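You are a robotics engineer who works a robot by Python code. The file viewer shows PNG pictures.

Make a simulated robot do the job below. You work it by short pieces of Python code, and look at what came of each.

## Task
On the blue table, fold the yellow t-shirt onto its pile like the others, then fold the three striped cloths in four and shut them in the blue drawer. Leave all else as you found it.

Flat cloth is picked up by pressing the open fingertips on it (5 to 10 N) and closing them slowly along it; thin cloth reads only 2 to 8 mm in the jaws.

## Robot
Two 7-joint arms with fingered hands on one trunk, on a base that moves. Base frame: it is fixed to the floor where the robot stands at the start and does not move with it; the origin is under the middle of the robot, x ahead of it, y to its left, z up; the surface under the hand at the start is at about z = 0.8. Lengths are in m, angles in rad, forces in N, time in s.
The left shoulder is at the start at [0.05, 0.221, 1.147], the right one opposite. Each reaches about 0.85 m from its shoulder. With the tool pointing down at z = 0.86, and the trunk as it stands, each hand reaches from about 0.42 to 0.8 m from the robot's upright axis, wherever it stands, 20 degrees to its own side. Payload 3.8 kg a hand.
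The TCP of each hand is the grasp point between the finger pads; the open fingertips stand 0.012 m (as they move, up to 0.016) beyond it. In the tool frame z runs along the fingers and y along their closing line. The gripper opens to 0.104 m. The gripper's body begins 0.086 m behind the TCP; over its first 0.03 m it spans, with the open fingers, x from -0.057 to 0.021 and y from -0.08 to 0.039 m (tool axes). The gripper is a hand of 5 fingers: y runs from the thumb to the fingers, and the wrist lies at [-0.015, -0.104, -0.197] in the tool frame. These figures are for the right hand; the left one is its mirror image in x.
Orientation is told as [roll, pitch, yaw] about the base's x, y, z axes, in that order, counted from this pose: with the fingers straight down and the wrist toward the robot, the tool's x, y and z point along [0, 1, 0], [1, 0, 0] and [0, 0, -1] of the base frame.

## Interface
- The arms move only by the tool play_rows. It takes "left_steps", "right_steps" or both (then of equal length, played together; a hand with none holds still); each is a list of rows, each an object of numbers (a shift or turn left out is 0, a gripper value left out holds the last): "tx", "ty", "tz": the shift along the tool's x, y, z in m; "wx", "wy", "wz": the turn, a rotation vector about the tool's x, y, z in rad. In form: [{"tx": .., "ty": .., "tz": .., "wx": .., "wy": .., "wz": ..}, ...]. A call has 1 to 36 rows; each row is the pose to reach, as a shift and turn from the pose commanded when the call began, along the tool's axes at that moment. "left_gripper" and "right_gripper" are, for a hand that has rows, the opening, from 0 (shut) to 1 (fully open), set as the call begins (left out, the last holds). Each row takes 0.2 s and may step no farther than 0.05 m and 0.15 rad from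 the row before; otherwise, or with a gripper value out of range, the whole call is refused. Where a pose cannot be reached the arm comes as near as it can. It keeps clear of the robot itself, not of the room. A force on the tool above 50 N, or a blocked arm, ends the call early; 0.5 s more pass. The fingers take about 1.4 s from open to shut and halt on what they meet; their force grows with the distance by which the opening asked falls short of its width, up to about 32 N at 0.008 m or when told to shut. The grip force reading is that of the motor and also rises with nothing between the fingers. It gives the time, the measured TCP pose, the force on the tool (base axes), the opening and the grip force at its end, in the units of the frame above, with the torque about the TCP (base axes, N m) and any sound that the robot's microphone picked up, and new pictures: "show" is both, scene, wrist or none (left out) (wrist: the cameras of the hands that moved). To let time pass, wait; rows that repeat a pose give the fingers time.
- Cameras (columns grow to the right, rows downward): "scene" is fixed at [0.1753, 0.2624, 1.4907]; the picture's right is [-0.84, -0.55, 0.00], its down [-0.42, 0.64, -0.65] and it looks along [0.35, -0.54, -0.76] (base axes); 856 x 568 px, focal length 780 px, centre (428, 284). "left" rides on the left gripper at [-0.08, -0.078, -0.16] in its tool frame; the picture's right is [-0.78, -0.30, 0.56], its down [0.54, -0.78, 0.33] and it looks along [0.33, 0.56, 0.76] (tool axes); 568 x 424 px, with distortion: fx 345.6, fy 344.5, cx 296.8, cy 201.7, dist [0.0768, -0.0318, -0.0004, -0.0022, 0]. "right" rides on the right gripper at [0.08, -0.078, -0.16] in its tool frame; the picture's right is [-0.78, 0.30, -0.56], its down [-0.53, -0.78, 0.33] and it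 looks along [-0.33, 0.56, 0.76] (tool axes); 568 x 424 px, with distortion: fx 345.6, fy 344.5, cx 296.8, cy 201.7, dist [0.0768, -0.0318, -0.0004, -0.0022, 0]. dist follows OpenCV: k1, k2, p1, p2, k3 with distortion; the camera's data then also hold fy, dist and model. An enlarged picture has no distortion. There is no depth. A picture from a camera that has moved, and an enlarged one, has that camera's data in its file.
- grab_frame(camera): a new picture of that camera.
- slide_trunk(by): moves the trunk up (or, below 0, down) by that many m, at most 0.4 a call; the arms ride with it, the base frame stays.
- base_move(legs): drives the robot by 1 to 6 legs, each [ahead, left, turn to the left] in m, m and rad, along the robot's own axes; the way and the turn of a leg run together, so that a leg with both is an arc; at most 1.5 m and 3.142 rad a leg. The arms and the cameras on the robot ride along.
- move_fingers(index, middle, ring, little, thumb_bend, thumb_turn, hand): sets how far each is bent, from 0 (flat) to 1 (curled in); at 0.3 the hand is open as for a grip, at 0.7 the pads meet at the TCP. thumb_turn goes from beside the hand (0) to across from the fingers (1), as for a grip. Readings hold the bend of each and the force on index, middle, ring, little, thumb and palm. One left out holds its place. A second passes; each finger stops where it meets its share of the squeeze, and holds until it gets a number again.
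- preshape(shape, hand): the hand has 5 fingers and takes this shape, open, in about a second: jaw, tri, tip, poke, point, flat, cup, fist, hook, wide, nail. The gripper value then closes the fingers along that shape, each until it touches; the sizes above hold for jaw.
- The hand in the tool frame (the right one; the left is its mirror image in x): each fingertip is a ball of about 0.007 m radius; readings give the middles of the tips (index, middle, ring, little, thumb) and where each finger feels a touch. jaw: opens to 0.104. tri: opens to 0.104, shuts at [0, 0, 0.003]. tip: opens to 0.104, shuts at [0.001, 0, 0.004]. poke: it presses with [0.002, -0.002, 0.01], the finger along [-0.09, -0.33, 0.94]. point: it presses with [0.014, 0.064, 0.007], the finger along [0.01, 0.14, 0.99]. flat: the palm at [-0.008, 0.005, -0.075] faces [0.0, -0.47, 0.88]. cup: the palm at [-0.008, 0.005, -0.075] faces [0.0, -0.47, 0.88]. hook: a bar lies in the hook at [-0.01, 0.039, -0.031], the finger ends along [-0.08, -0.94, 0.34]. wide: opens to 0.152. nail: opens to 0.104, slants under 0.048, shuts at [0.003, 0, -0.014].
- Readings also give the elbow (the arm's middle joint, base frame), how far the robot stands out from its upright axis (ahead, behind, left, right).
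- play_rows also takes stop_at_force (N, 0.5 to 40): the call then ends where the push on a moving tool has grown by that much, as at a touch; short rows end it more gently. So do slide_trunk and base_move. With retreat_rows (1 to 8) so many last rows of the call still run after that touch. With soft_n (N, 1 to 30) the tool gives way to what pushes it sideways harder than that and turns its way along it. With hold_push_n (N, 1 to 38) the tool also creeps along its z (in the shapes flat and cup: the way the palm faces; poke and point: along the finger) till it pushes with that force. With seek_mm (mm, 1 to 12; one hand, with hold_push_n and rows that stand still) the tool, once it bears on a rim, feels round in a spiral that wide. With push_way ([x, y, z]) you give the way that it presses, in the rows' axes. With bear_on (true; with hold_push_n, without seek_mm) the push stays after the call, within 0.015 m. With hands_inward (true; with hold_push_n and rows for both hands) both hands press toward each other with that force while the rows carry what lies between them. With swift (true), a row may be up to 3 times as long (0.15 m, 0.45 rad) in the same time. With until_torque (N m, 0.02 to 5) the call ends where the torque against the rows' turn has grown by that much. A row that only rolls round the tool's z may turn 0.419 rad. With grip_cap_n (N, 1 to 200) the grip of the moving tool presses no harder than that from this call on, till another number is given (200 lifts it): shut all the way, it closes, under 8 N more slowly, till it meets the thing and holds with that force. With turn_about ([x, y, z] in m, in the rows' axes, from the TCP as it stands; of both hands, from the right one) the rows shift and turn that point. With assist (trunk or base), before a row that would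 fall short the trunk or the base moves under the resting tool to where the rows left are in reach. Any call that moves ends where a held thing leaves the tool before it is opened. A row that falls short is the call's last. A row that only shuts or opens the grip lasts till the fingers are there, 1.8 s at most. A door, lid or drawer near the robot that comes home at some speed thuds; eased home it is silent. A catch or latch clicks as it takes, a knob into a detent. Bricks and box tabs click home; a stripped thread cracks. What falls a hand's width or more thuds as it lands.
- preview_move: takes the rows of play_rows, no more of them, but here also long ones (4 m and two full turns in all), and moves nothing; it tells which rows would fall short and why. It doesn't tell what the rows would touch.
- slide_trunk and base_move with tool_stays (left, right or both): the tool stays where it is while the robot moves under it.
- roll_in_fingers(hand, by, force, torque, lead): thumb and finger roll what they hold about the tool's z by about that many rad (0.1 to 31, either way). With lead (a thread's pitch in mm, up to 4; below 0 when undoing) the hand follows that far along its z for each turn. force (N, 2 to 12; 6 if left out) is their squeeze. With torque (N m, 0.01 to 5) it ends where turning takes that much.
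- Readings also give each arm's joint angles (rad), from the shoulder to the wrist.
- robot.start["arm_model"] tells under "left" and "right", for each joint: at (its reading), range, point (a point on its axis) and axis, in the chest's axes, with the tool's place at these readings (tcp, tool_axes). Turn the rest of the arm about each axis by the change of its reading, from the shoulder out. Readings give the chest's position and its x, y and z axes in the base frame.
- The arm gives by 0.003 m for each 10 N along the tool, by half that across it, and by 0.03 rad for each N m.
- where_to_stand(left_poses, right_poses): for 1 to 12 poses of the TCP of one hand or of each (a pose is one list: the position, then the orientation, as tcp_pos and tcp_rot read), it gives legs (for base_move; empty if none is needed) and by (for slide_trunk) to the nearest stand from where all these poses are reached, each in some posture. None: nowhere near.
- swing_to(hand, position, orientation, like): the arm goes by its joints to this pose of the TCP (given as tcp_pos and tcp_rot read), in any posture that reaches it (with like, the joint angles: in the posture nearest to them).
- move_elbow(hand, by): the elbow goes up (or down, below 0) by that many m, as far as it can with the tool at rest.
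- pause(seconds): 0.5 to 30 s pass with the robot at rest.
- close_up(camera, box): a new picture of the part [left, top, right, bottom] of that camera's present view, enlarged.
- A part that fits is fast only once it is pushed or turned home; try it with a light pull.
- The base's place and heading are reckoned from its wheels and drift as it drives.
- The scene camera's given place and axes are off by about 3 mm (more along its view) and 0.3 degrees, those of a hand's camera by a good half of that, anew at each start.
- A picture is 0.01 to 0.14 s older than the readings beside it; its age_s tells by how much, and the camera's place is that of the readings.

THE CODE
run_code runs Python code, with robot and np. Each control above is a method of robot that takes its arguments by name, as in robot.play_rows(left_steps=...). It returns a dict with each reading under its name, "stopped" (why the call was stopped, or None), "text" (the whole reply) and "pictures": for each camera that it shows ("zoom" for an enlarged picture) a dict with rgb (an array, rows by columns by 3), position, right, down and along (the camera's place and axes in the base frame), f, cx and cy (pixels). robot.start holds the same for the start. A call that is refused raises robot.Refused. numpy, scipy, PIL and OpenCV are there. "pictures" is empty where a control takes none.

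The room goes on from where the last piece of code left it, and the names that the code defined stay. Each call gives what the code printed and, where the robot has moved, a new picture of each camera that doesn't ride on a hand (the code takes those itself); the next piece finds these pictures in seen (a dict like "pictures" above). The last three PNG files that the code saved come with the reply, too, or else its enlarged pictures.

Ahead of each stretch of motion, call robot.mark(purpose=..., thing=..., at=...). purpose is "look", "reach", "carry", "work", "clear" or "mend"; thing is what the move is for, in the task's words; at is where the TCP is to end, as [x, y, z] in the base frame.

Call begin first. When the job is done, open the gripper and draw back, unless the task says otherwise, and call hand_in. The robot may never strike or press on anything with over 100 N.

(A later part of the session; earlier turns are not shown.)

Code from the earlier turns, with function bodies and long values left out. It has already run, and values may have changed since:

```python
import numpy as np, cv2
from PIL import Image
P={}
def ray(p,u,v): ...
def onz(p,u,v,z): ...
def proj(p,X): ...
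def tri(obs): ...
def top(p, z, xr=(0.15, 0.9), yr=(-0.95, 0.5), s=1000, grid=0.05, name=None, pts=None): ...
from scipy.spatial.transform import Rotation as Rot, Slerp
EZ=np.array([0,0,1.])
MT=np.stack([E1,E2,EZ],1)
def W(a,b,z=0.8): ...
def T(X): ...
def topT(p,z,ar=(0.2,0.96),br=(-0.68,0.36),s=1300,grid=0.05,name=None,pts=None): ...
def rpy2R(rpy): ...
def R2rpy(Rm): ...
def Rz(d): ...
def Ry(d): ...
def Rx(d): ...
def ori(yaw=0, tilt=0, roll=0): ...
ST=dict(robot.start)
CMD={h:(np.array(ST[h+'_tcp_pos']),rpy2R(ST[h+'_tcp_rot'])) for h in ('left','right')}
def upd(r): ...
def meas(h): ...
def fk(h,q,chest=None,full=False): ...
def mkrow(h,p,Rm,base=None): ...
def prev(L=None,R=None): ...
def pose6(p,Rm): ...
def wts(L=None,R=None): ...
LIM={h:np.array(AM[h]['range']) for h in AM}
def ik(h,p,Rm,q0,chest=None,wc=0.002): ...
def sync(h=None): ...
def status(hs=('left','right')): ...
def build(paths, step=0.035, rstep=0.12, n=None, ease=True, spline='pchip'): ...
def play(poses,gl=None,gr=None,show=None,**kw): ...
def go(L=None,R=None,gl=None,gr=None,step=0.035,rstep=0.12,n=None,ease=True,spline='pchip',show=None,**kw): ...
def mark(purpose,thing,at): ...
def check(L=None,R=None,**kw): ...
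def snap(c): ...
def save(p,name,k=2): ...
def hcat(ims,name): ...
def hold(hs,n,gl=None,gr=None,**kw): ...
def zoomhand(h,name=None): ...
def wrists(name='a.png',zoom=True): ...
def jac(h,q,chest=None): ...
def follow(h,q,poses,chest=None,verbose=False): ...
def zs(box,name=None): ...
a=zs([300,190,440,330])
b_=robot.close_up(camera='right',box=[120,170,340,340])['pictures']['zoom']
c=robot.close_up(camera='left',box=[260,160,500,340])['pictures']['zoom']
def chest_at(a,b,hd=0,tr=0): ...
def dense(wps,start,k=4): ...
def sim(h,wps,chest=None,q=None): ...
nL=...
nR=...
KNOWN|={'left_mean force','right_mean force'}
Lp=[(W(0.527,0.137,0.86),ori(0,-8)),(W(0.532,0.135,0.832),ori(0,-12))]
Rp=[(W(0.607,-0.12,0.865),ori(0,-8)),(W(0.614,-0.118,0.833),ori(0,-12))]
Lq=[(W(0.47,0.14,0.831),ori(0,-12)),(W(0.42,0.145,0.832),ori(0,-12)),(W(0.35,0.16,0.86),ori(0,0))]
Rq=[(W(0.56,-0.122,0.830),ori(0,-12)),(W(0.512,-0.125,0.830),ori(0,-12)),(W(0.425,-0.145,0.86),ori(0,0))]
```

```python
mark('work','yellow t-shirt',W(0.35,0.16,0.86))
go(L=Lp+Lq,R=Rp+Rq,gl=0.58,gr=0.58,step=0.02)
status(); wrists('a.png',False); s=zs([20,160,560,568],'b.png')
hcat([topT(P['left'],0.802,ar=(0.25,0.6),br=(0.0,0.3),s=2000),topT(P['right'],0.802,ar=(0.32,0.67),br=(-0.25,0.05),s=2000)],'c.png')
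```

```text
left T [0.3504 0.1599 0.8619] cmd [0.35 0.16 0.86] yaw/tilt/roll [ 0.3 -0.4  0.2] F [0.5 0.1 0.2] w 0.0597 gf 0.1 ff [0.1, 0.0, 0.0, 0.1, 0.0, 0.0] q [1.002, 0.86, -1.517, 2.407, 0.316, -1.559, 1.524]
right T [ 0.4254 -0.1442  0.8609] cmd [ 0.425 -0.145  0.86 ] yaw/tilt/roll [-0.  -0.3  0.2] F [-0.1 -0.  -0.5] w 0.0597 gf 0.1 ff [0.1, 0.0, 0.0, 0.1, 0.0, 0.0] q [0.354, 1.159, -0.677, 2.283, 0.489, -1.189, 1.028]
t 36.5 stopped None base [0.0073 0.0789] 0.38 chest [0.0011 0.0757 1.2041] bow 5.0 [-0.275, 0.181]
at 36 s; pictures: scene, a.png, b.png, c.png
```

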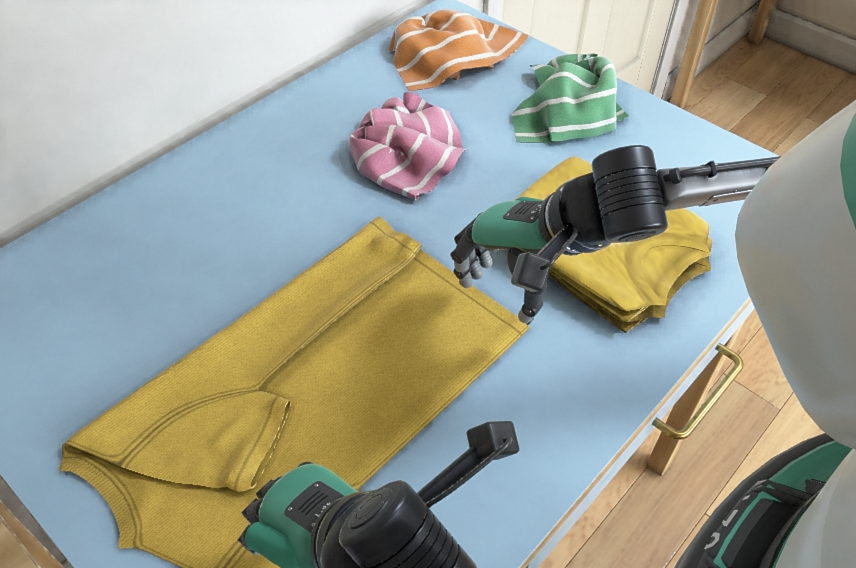

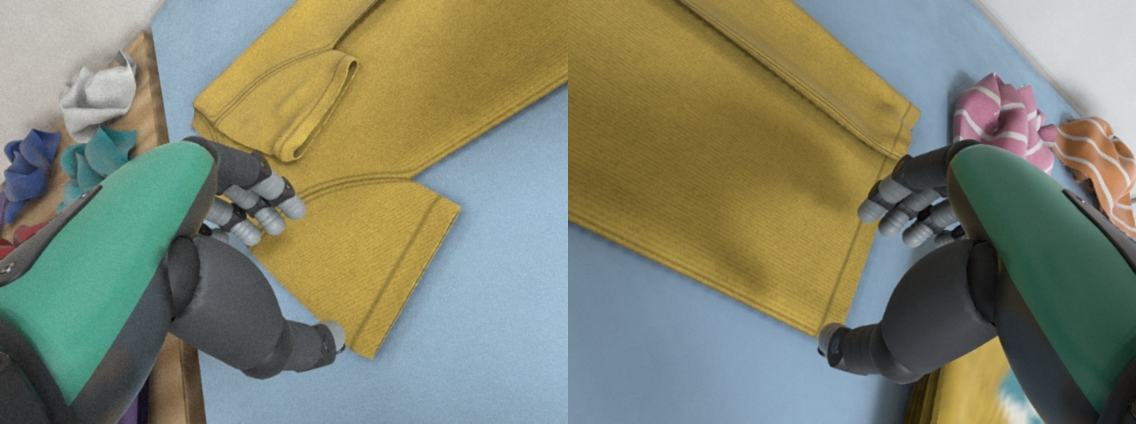

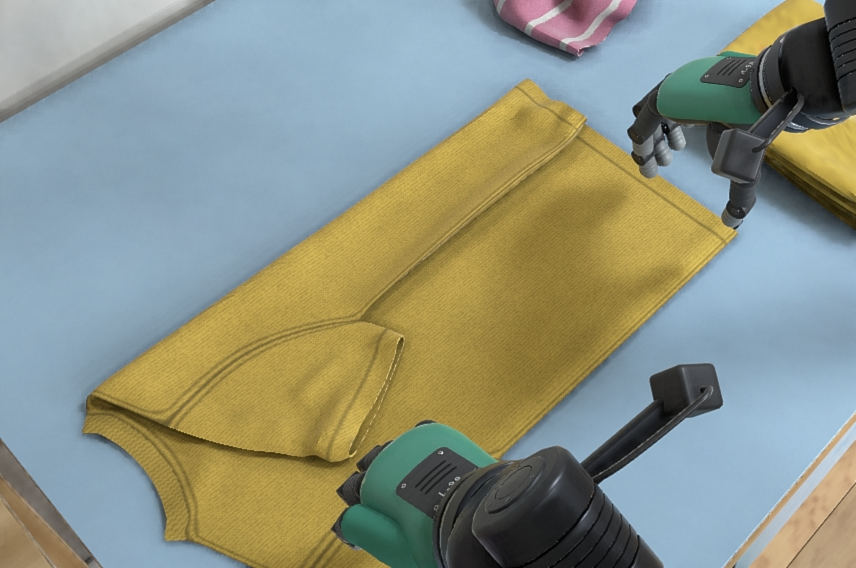

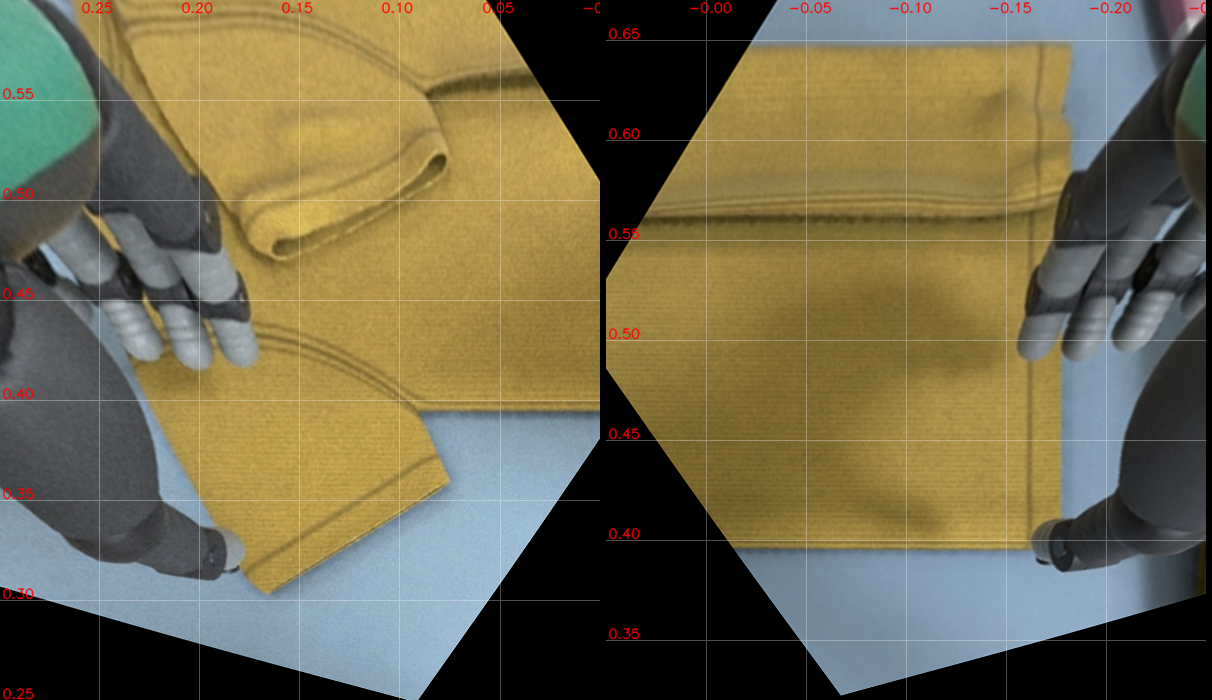

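```python
sync()
mark('reach','yellow t-shirt',W(0.327,0.158,0.813))
go(L=[(W(0.33,0.158,0.84),ori()),(W(0.327,0.158,0.818),ori())],R=[(W(0.416,-0.154,0.84),ori()),(W(0.414,-0.155,0.817),ori())],gl=0.28,gr=0.28,step=0.015)
hold(['left','right'],4,hold_push_n=7); status()
l=zoomhand('left');rr=zoomhand('right'); hcat([l['rgb'],rr['rgb']],'b.png')
mark('work','yellow t-shirt',CMD['left'][0])
hold(['left','right'],6,gl=0,gr=0,hold_push_n=7,grip_cap_n=7); status()
wrists(); s=zs([20,160,560,568]); topT(s,0.803,ar=(0.25,0.75),br=(-0.3,0.35),s=1500,name='c.png')
```

```text
>> right_touch : [None, None, None, None, [0.003, -0.026, 0.0121]]
left T [0.3273 0.1579 0.8108] cmd [0.3273 0.1579 0.8108] yaw/tilt/roll [-0.2  0.6 -0.4] F [1.4 0.1 6.7] w 0.0293 gf 7.7 ff [0.0, 0.1, 0.0, 0.1, 0.0, 0.0] q [0.887, 0.855, -1.614, 2.358, 0.112, -1.485, 1.587]
right T [ 0.4148 -0.1553  0.81  ] cmd [ 0.4148 -0.1553  0.81  ] yaw/tilt/roll [0.2 0.7 0. ] F [-0.5 -0.6  7.2] w 0.0304 gf 0.0 ff [0.0, 0.0, 0.0, 0.0, 0.6, 0.0] q [0.241, 1.161, -0.716, 2.217, 0.34, -1.049, 1.08]
t 39.3 stopped None base [0.0073 0.0789] 0.38 chest [-0.0001  0.0756  1.2041] bow 5.0 [-0.275, 0.181]
  >> right_touch : [None, None, None, None, [0.0034, -0.0136, 0.0132]]
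left T [0.328  0.1583 0.8101] cmd [0.328  0.1583 0.8101] yaw/tilt/roll [-0.2  0.6 -0.5] F [ 1.4 -0.1  7.1] w 0.011 gf 7.5 ff [0.0, 0.1, 0.0, 0.1, 0.0, 0.0] q [0.887, 0.857, -1.614, 2.356, 0.112, -1.482, 1.587]
right T [ 0.4145 -0.1553  0.811 ] cmd [ 0.4145 -0.1553  0.811 ] yaw/tilt/roll [0.2 0.4 0. ] F [-0.5 -0.2  8.7] w 0.0 gf 6.8 ff [0.0, 0.0, 0.0, 0.0, 2.4, 0.0] q [0.243, 1.162, -0.714, 2.218, 0.349, -1.051, 1.077]
t 41.6 stopped None base [0.0073 0.0789] 0.38 chest [-0.0002  0.0758  1.2041] bow 5.0 [-0.275, 0.181]
at 42 s; pictures: scene, b.png, a.png, c.png
```

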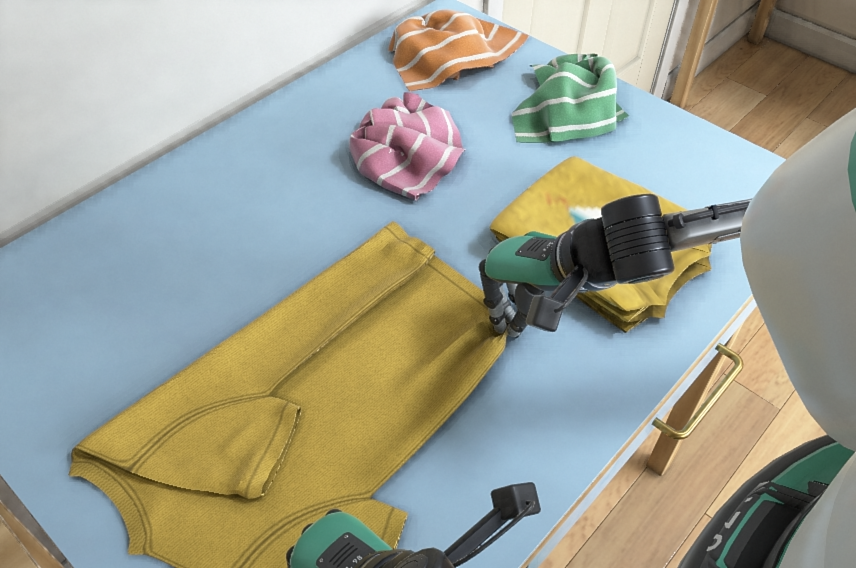

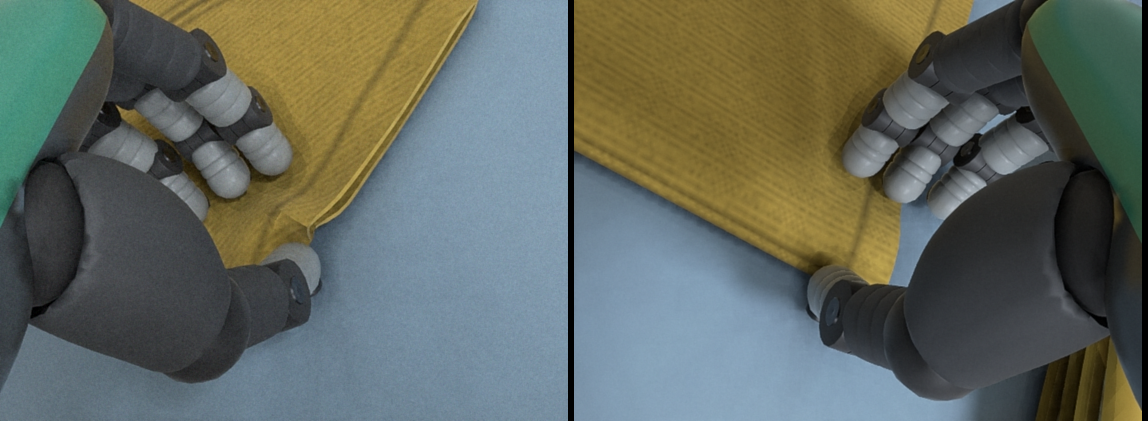

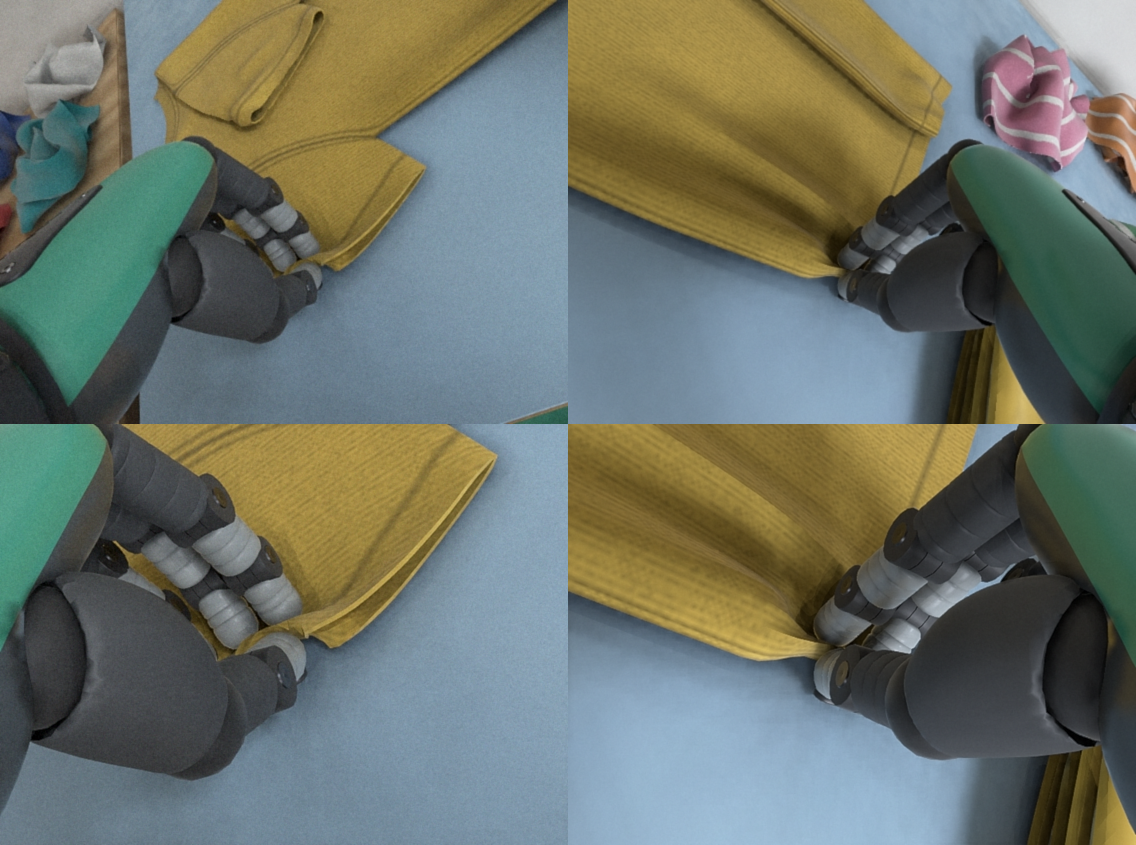

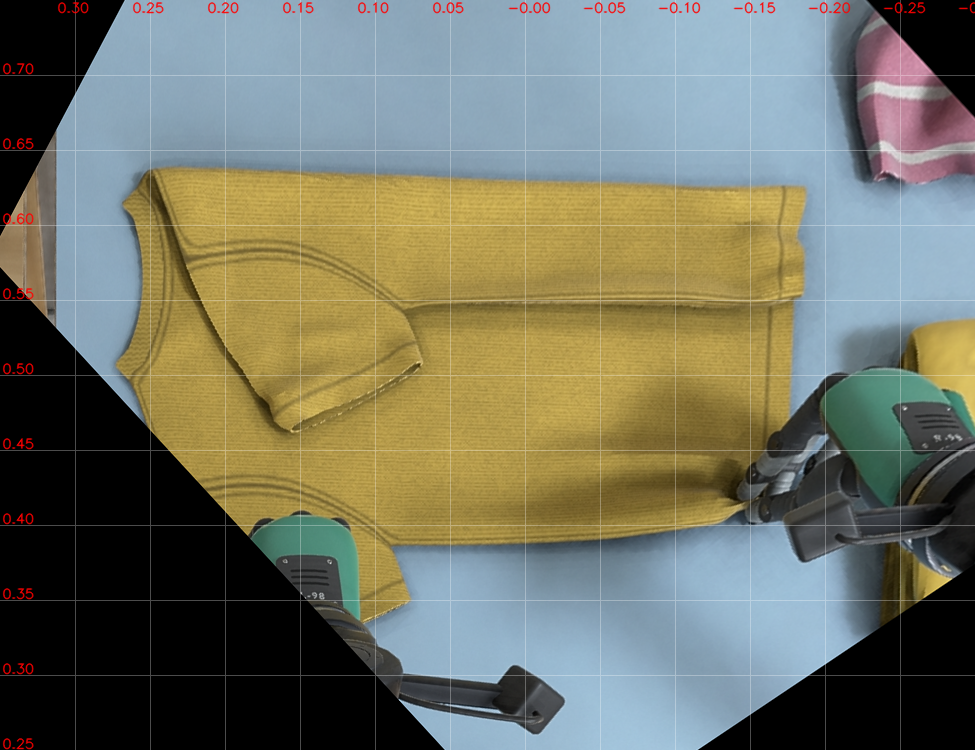

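```python
hold(['left','right'],3,gl=0,gr=0,hold_push_n=6,grip_cap_n=20); status()
def fixcmd(hs=('left','right')):
    # true commanded pose, from the fingertips that preview_move reports for a zero row
    for h in hs:
        r=robot.preview_move(**{h+'_steps':[dict(tx=0.0)]})
        tips=np.array(r[h+' fingertips at the last pose, as now bent (base frame)']); loc=np.array(ST[h+'_fingertips'])
        Rm=meas(h)[1]; p=(tips-loc@Rm.T).mean(0)
        CMD[h]=(p,CMD[h][1])
fixcmd(); print(T(CMD['left'][0]),T(CMD['right'][0]))
mark('work','yellow t-shirt',W(0.588,0.158,0.828))
go(L=[(W(0.345,0.158,0.855),ori(0,-4)),(W(0.445,0.157,0.92),ori(0,-15)),(W(0.54,0.155,0.89),ori(0,-25)),(W(0.588,0.153,0.828),ori(0,-30))],
   R=[(W(0.419,-0.155,0.83),ori(0,-4)),(W(0.445,-0.156,0.85),ori(0,-15)),(W(0.472,-0.157,0.843),ori(0,-25)),(W(0.488,-0.157,0.825),ori(0,-30))],step=0.022)
status(); wrists(); s=zs([20,160,560,568],'b.png'); topT(s,0.806,ar=(0.25,0.75),br=(-0.3,0.35),s=1500,name='c.png')
```

```text
left T [0.3271 0.1582 0.8104] cmd [0.3271 0.1582 0.8104] yaw/tilt/roll [-0.2  0.4 -0.4] F [0.1 0.5 5.3] w 0.0072 gf 20.7 ff [0.0, 0.1, 0.0, 0.0, 0.0, 0.1] q [0.887, 0.857, -1.613, 2.358, 0.113, -1.485, 1.585]
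right T [ 0.4141 -0.1555  0.8108] cmd [ 0.4141 -0.1555  0.8108] yaw/tilt/roll [0.2 0.4 0. ] F [-0.1 -0.2  6. ] w 0.0 gf 20.1 ff [0.0, 0.1, 0.0, 0.0, 0.1, 0.0] q [0.241, 1.166, -0.714, 2.22, 0.351, -1.051, 1.079]
t 42.8 stopped None base [0.0073 0.0789] 0.38 chest [0.0001 0.0759 1.204 ] bow 5.0 [-0.275, 0.181]
[0.3264 0.1579 0.8079] [ 0.4142 -0.1557  0.808 ]
left T [0.5879 0.1539 0.8273] cmd [0.588 0.153 0.828] yaw/tilt/roll [  0.  -29.8   0.1] F [-0.5 -0.3  0.3] w 0.003 gf 20.4 ff [0.0, 0.0, 0.0, 0.1, 0.1, 0.0] q [1.258, 0.195, -1.251, 0.84, 1.052, -1.374, 0.606]
right T [ 0.4878 -0.1569  0.825 ] cmd [ 0.488 -0.157  0.825] yaw/tilt/roll [ -0.  -30.3  -0.1] F [-1.4 -0.8 -1.7] w 0.0 gf 19.9 ff [0.0, 0.0, 0.0, 0.0, 0.1, 0.0] q [0.773, 0.738, -0.773, 1.576, 0.895, -1.564, 0.555]
t 46.8 stopped None base [0.0073 0.0789] 0.38 chest [0.0009 0.0758 1.2029] bow 5.1 [-0.275, 0.181]
at 47 s; pictures: scene, a.png, b.png, c.png
```

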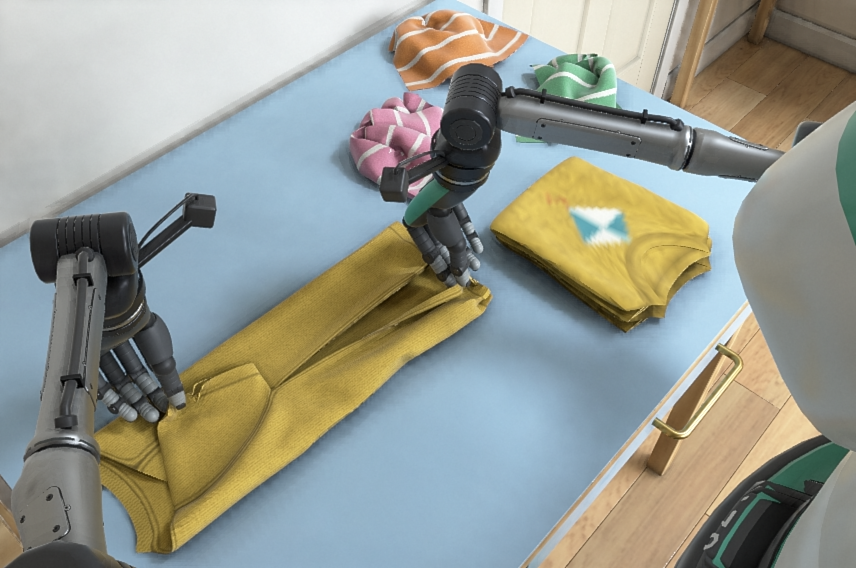

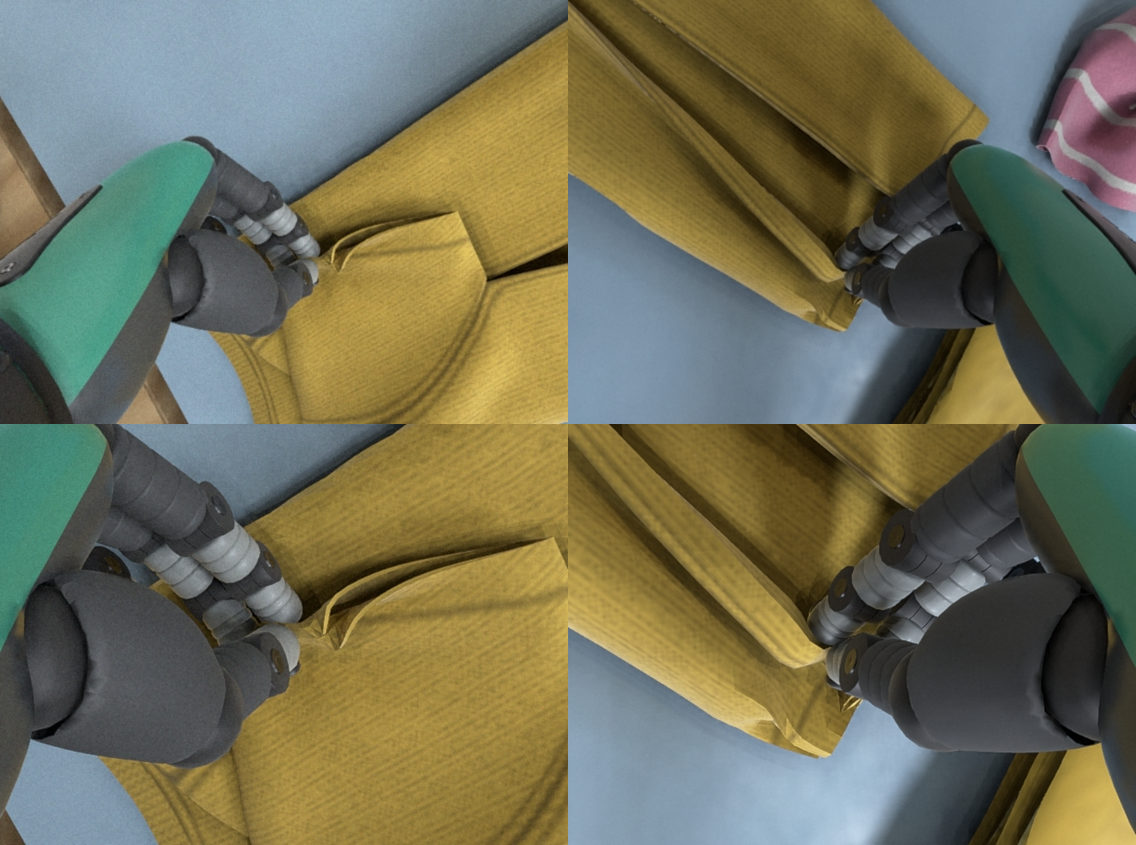

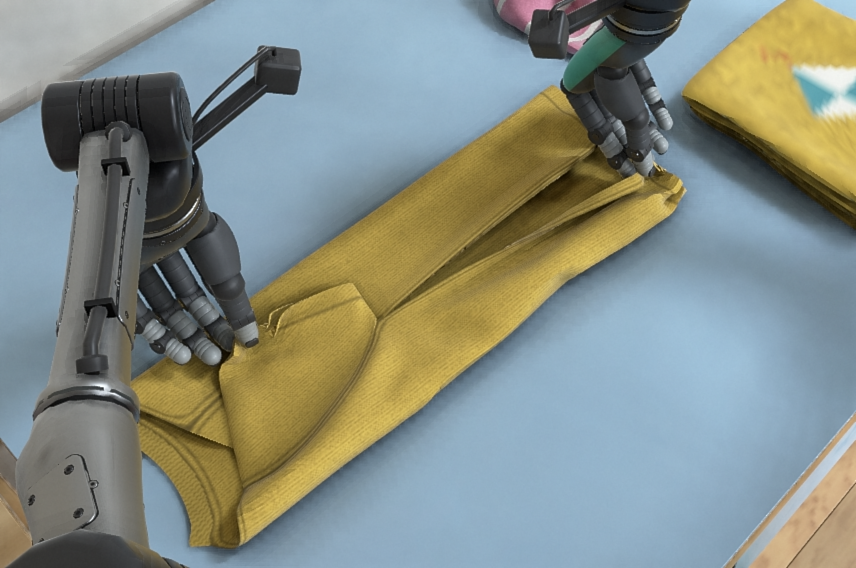

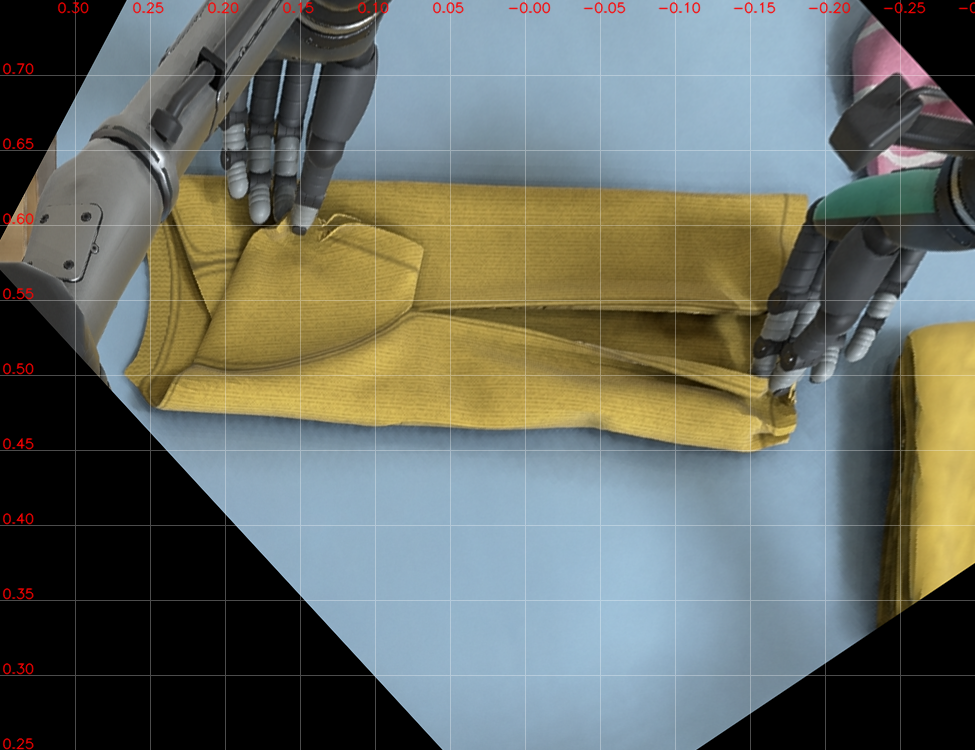

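```python
mark('work','yellow t-shirt',W(0.558,0.152,0.828))
go(L=[(W(0.555,0.153,0.865),ori(0,-28)),(W(0.53,0.152,0.875),ori(0,-26)),(W(0.545,0.151,0.85),ori(0,-28)),(W(0.56,0.15,0.828),ori(0,-30))],
   R=[(W(0.485,-0.159,0.833),ori(0,-30)),(W(0.48,-0.160,0.835),ori(0,-30)),(W(0.483,-0.161,0.83),ori(0,-30)),(W(0.486,-0.161,0.824),ori(0,-30))],step=0.018)
status(); wrists(); s=zs([20,160,560,568],'b.png'); topT(s,0.808,ar=(0.25,0.75),br=(-0.3,0.35),s=1500,name='c.png')
```

```text
left T [0.5603 0.1506 0.8272] cmd [0.56  0.15  0.828] yaw/tilt/roll [  0.4 -30.2   0.4] F [-0.  -0.3  0.5] w 0.003 gf 19.9 ff [0.0, 0.0, 0.0, 0.1, 0.1, 0.0] q [1.223, 0.291, -1.272, 1.052, 1.045, -1.415, 0.719]
right T [ 0.4853 -0.1613  0.8241] cmd [ 0.486 -0.161  0.824] yaw/tilt/roll [ -0.  -30.2  -0.1] F [-1.3 -0.3 -1.5] w 0.0 gf 19.9 ff [0.1, 0.0, 0.0, 0.1, 0.0, 0.1] q [0.763, 0.752, -0.766, 1.587, 0.899, -1.56, 0.552]
t 49.5 stopped None base [0.0073 0.0789] 0.38 chest [0.0011 0.0757 1.2027] bow 5.1 [-0.275, 0.181]
at 51 s; pictures: scene, a.png, b.png, c.png
```

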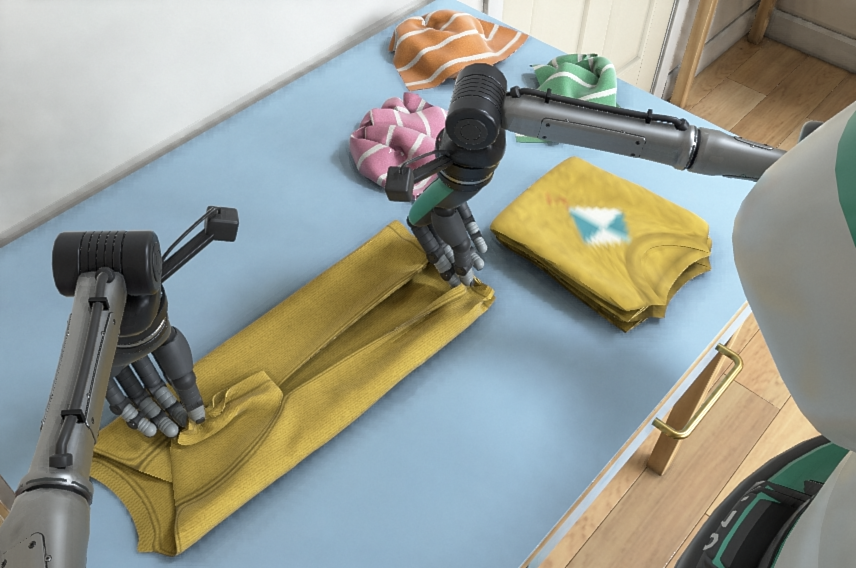

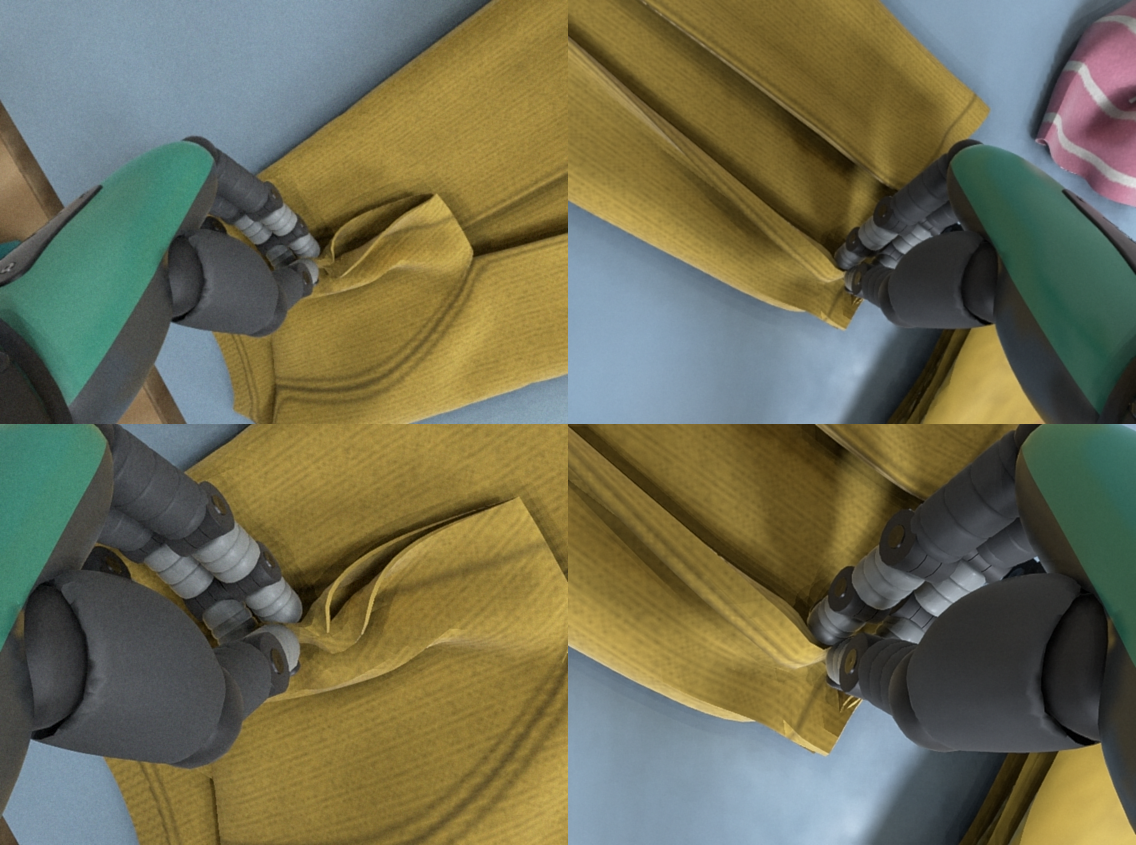

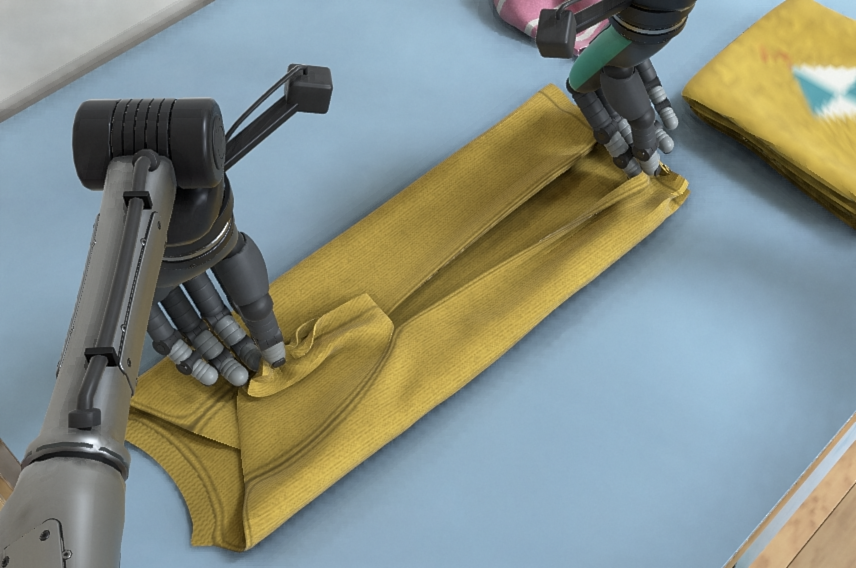

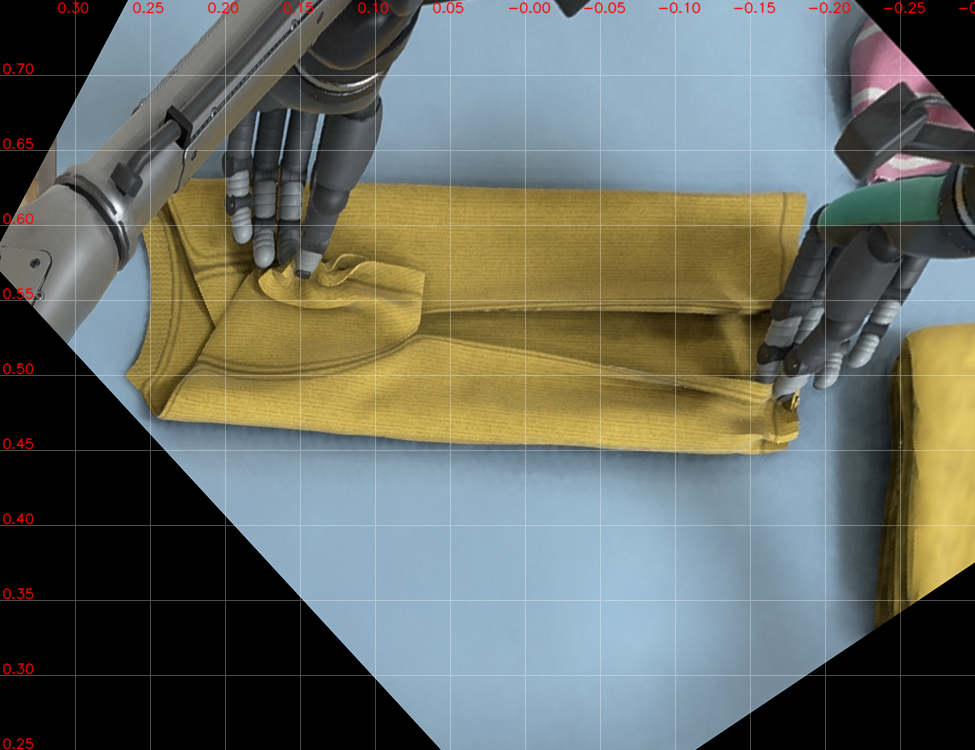

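```python
go(L=[(W(0.576,0.15,0.829),ori(0,-30))],R=[(W(0.489,-0.161,0.826),ori(0,-30))],n=2,ease=False)
mark('clear','yellow t-shirt',W(0.60,0.15,0.89))
go(L=[(W(0.578,0.15,0.833),ori(0,-30))],R=[(W(0.491,-0.161,0.830),ori(0,-30))],n=2,ease=False,gl=0.25,gr=0.25)
go(L=[(W(0.595,0.15,0.84),ori(0,-27)),(W(0.60,0.15,0.90),ori(0,-8))],R=[(W(0.515,-0.161,0.834),ori(0,-28)),(W(0.535,-0.15,0.90),ori(0,-8))],step=0.02)
status(); wrists('a.png',False); s=zs([20,160,560,568],'b.png'); topT(s,0.808,ar=(0.25,0.75),br=(-0.3,0.35),s=1500,name='c.png')
```

```text
left T [0.601  0.1501 0.8992] cmd [0.6  0.15 0.9 ] yaw/tilt/roll [ 0. -8. -0.] F [ 0.4 -0.1  0.2] w 0.0266 gf 0.0 ff [0.0, 0.0, 0.0, 0.0, 0.1, 0.0] q [1.279, 0.456, -1.292, 1.408, 0.817, -1.3, 0.935]
right T [ 0.5348 -0.15    0.8993] cmd [ 0.535 -0.15   0.9  ] yaw/tilt/roll [ 0.  -8.4 -0. ] F [-0.6  0.1 -0.8] w 0.0285 gf 0.2 ff [0.1, 0.0, 0.0, 0.1, 0.0, 0.1] q [0.77, 0.841, -0.714, 1.824, 0.747, -1.403, 0.674]
t 55.4 stopped None base [0.0073 0.0789] 0.38 chest [0.0013 0.0755 1.203 ] bow 5.1 [-0.275, 0.181]
at 55 s; pictures: scene, a.png, b.png, c.png
```

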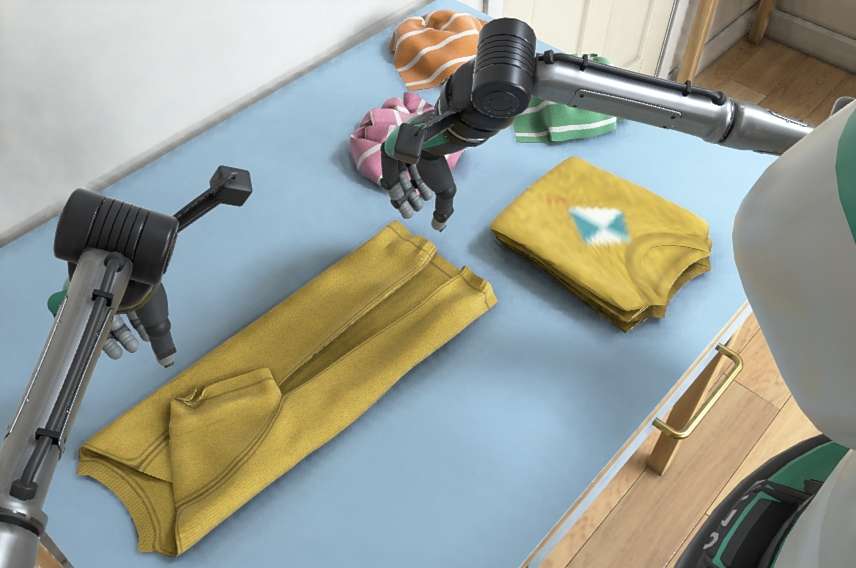

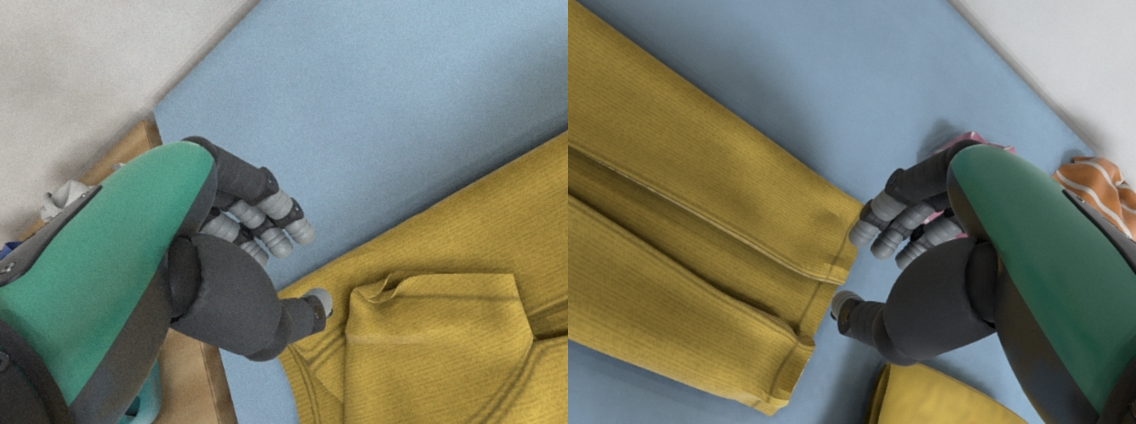

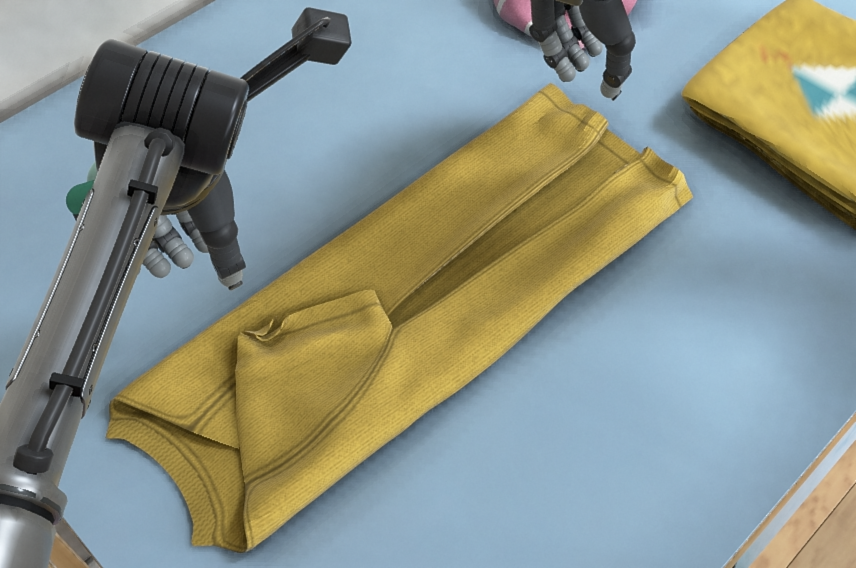

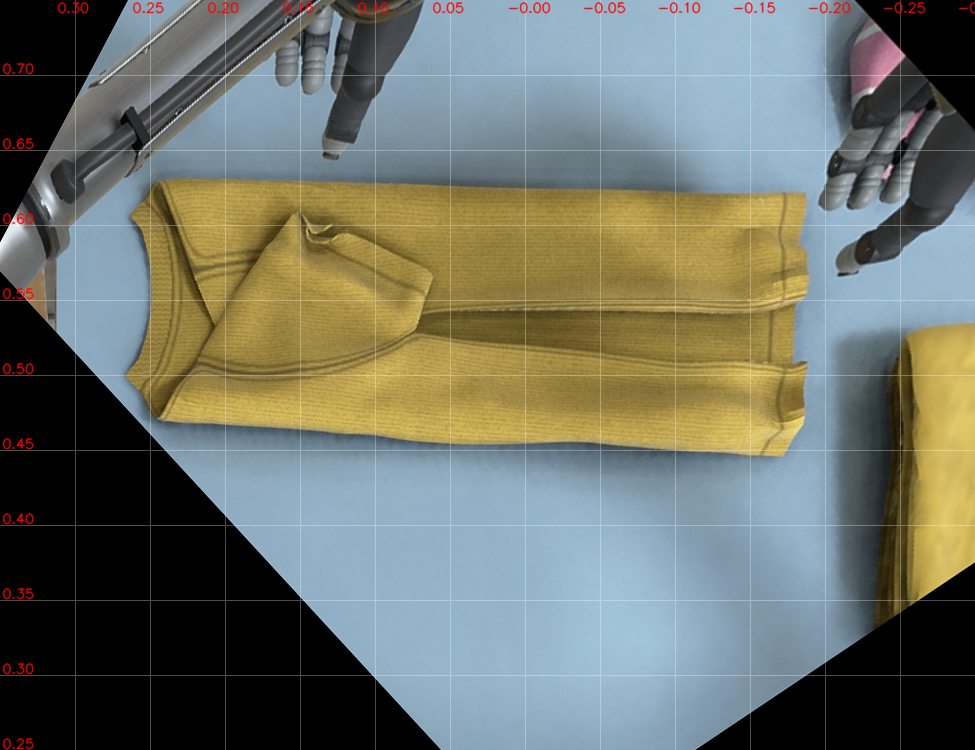

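```python
def hand_spheres(h,p,Rm,open_=0.02):
    sx=1 if h=='right' else -1; o=open_/2
    S_=[((0,o+0.007,0),0.012),((-0.03,o+0.01,-0.005),0.016),((0,-o-0.008,0),0.012),
        ((0,0.03+o*.6,-0.04),0.018),((-0.038,0.03+o*.6,-0.045),0.018),((0,-0.04-o*.4,-0.06),0.022),
        ((-0.002,0.015,-0.095),0.024),((-0.035,0.015,-0.095),0.024),((-0.015,-0.035,-0.115),0.04),((-0.015,-0.07,-0.155),0.042),
        ((-0.015,-0.104,-0.197),0.062),((0.08,-0.078,-0.16),0.028),((0.04,-0.085,-0.175),0.015)]
    return [(p+Rm@np.array([sx*c[0],c[1],c[2]]),r) for c,r in S_]
def arm_spheres(h,q,chest=None,open_=0.02):
    p,Rm,pts=fk(h,q,chest,True); S_=hand_spheres(h,p,Rm,open_)
    e,w,sh=pts[3],pts[5],pts[1]
    S_+=[(e+(w-e)*u,0.036) for u in (0.2,0.35,0.5,0.65,0.8)]+[(e,0.055)]+[(sh+(e-sh)*u,0.05) for u in (0.4,0.7)]
    return S_
def clear(A,B):
    a=np.array([x[0] for x in A]);ra=np.array([x[1] for x in A]);b=np.array([x[0] for x in B]);rb=np.array([x[1] for x in B])
    D=np.linalg.norm(a[:,None]-b[None],axis=2)-ra[:,None]-rb[None]; i,j=np.unravel_index(D.argmin(),D.shape); return round(float(D.min()),3),int(i),int(j)
def sim2(Lw,Rw,chest=None,q=None,label=None,open_=0.02):
    q=q or {h:ST[h+'_joint angles'] for h in ('left','right')}
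    ws={'left':Lw,'right':Rw}; cur={h:fk(h,q[h],chest) for h in ws}; res={h:[] for h in ws}; seg=[]
    D={h:[] for h in ws}
    for k in range(len(Lw)):
        n=max(1,int(max(max(np.linalg.norm(ws[h][k][0]-cur[h][0])/0.04,Rot.from_matrix(ws[h][k][1]@cur[h][1].T).magnitude()/0.2) for h in ws)))
        for h in ws:
            sl=Slerp([0,1],Rot.from_matrix([cur[h][1],ws[h][k][1]]))
            D[h]+=[(cur[h][0]+(ws[h][k][0]-cur[h][0])*u,sl(u).as_matrix()) for u in np.arange(1,n+1)/n]; cur[h]=ws[h][k]
        seg+=[k]*n
    out={}; txt=''
    for h in ws:
        o=follow(h,q[h],D[h],chest); Q=np.array([x[0] for x in o]); out[h]=Q
        marg=np.minimum(Q-LIM[h][:,0],LIM[h][:,1]-Q); marg[:,3]=np.minimum(marg[:,3],Q[:,3]-0.3)
        er=np.array([x[1] for x in o]); i,j=np.unravel_index(marg.argmin(),marg.shape); el=np.array([x[2] for x in o])
        txt+=f"{h[0]}: err {er.max():.3f}@{seg[er.argmax()]} marg {marg.min():.2f} j{j+1}@{seg[i]} elb {el[el[:,2].argmin()].round(2)} | "
    cl=[clear(arm_spheres('left',a,chest,open_),arm_spheres('right',b,chest,open_)) for a,b in zip(out['left'],out['right'])]
    i=int(np.argmin([c[0] for c in cl])); print(label or '',txt,'clear',cl[i],'@',seg[i])
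    return {h:out[h][-1] for h in out}
def shift_chest(q,c0,c1,ride=0.0,n=4):
    out={}
    for h in q:
        p,Rm=fk(h,q[h],c0); qq=q[h]; sl=Slerp([0,1],Rot.from_matrix([c0[1],c1[1]]))
        for u in np.arange(1,n+1)/n:
            o=follow(h,qq,[(p+EZ*ride*u,Rm)],(c0[0]+(c1[0]-c0[0])*u,sl(u).as_matrix())); qq=o[-1][0]
        if o[-1][1]>0.003: print('shift err',h,o[-1][1])
        out[h]=qq
    return out
def curq(): return {h:np.array(ST[h+'_joint angles']) for h in ('left','right')}
def curchest(): return np.array(ST['chest position']),np.array(ST['chest axes']).T
for tr in (0.0,-0.05,-0.1):
  for hd in (0,12):
    ch=chest_at(0.007,0.079,hd,tr); q0=shift_chest(curq(),curchest(),ch)
    yl,yr=-65,75
    Lw=[(W(0.50,0.0,0.9),ori(-40)),(W(0.465,-0.172,0.86),ori(yl)),(W(0.465,-0.172,0.815),ori(yl)),(W(0.477,0.04,0.99),ori(yl,12)),(W(0.488,0.24,0.835),ori(yl,25))]
    Rw=[(W(0.60,-0.17,0.9),ori(50)),(W(0.605,-0.172,0.86),ori(yr)),(W(0.605,-0.172,0.815),ori(yr)),(W(0.61,0.04,0.99),ori(yr,-8)),(W(0.615,0.24,0.835),ori(yr,-15))]
    q1=sim2(Lw,Rw,ch,q0,f'{tr} {hd} fold')
    Lw=[(W(0.48,0.24,0.9),ori(-50,10)),(W(0.47,0.06,0.88),ori(10)),(W(0.47,0.06,0.82),ori(10))]
    Rw=[(W(0.615,0.23,0.9),ori(yr,0)),(W(0.605,0.06,0.88),ori(100)),(W(0.605,0.06,0.82),ori(100))]
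    q2=sim2(Lw,Rw,ch,q1,'      pick')
```

```text
0.0 0 fold l: err 0.000@4 marg 0.28 j2@2 elb [0.32 0.24 1.03] | r: err 0.054@4 marg 0.18 j2@4 elb [ 0.26 -0.3   1.01] |  clear (0.033, 6, 11) @ 1
      pick l: err 0.000@0 marg 0.23 j6@1 elb [0.3  0.38 1.01] | r: err 0.000@0 marg 0.26 j2@0 elb [ 0.34 -0.17  1.08] |  clear (0.048, 6, 11) @ 0
0.0 12 fold l: err 0.004@2 marg 0.00 j2@1 elb [0.13 0.54 1.01] | r: err 0.000@4 marg 0.27 j4@4 elb [ 0.27 -0.33  1.02] |  clear (0.033, 6, 11) @ 1
      pick l: err 0.000@0 marg 0.36 j6@1 elb [0.27 0.37 1.03] | r: err 0.000@0 marg 0.51 j6@1 elb [ 0.35 -0.2   1.01] |  clear (0.048, 6, 11) @ 0
-0.05 0 fold l: err 0.000@4 marg 0.31 j2@1 elb [0.34 0.24 0.99] | r: err 0.023@4 marg 0.14 j2@4 elb [ 0.27 -0.32  0.96] |  clear (0.033, 6, 11) @ 1
      pick l: err 0.000@0 marg 0.07 j6@1 elb [0.33 0.38 0.96] | r: err 0.000@0 marg 0.37 j2@0 elb [ 0.36 -0.21  1.05] |  clear (0.048, 6, 11) @ 0
-0.05 12 fold l: err 0.000@1 marg 0.01 j2@1 elb [0.13 0.54 0.95] | r: err 0.000@0 marg 0.29 j6@3 elb [ 0.27 -0.34  0.97] |  clear (0.033, 6, 11) @ 1
      pick l: err 0.000@0 marg 0.17 j6@1 elb [0.29 0.37 0.97] | r: err 0.000@0 marg 0.41 j6@1 elb [ 0.36 -0.21  0.95] |  clear (0.048, 6, 11) @ 0
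-0.1 0 fold l: err 0.000@4 marg 0.30 j2@1 elb [0.24 0.54 0.94] | r: err 0.000@4 marg 0.03 j2@4 elb [ 0.28 -0.33  0.91] |  clear (0.033, 6, 11) @ 1
      pick l: err 0.000@0 marg 0.10 j6@1 elb [0.35 0.42 0.94] | r: err 0.000@0 marg 0.30 j2@0 elb [ 0.36 -0.2   0.93] |  clear (0.048, 6, 11) @ 0
-0.1 12 fold l: err 0.000@1 marg 0.00 j2@1 elb [0.14 0.55 0.89] | r: err 0.001@0 marg 0.18 j6@3 elb [ 0.28 -0.35  0.93] |  clear (0.033, 6, 11) @ 1
      pick l: err 0.000@0 marg 0.05 j6@1 elb [0.32 0.37 0.94] | r: err 0.000@0 marg 0.32 j6@1 elb [ 0.38 -0.22  0.91] |  clear (0.048, 6, 11) @ 0
at 55 s; pictures: none, as the robot has not moved
```

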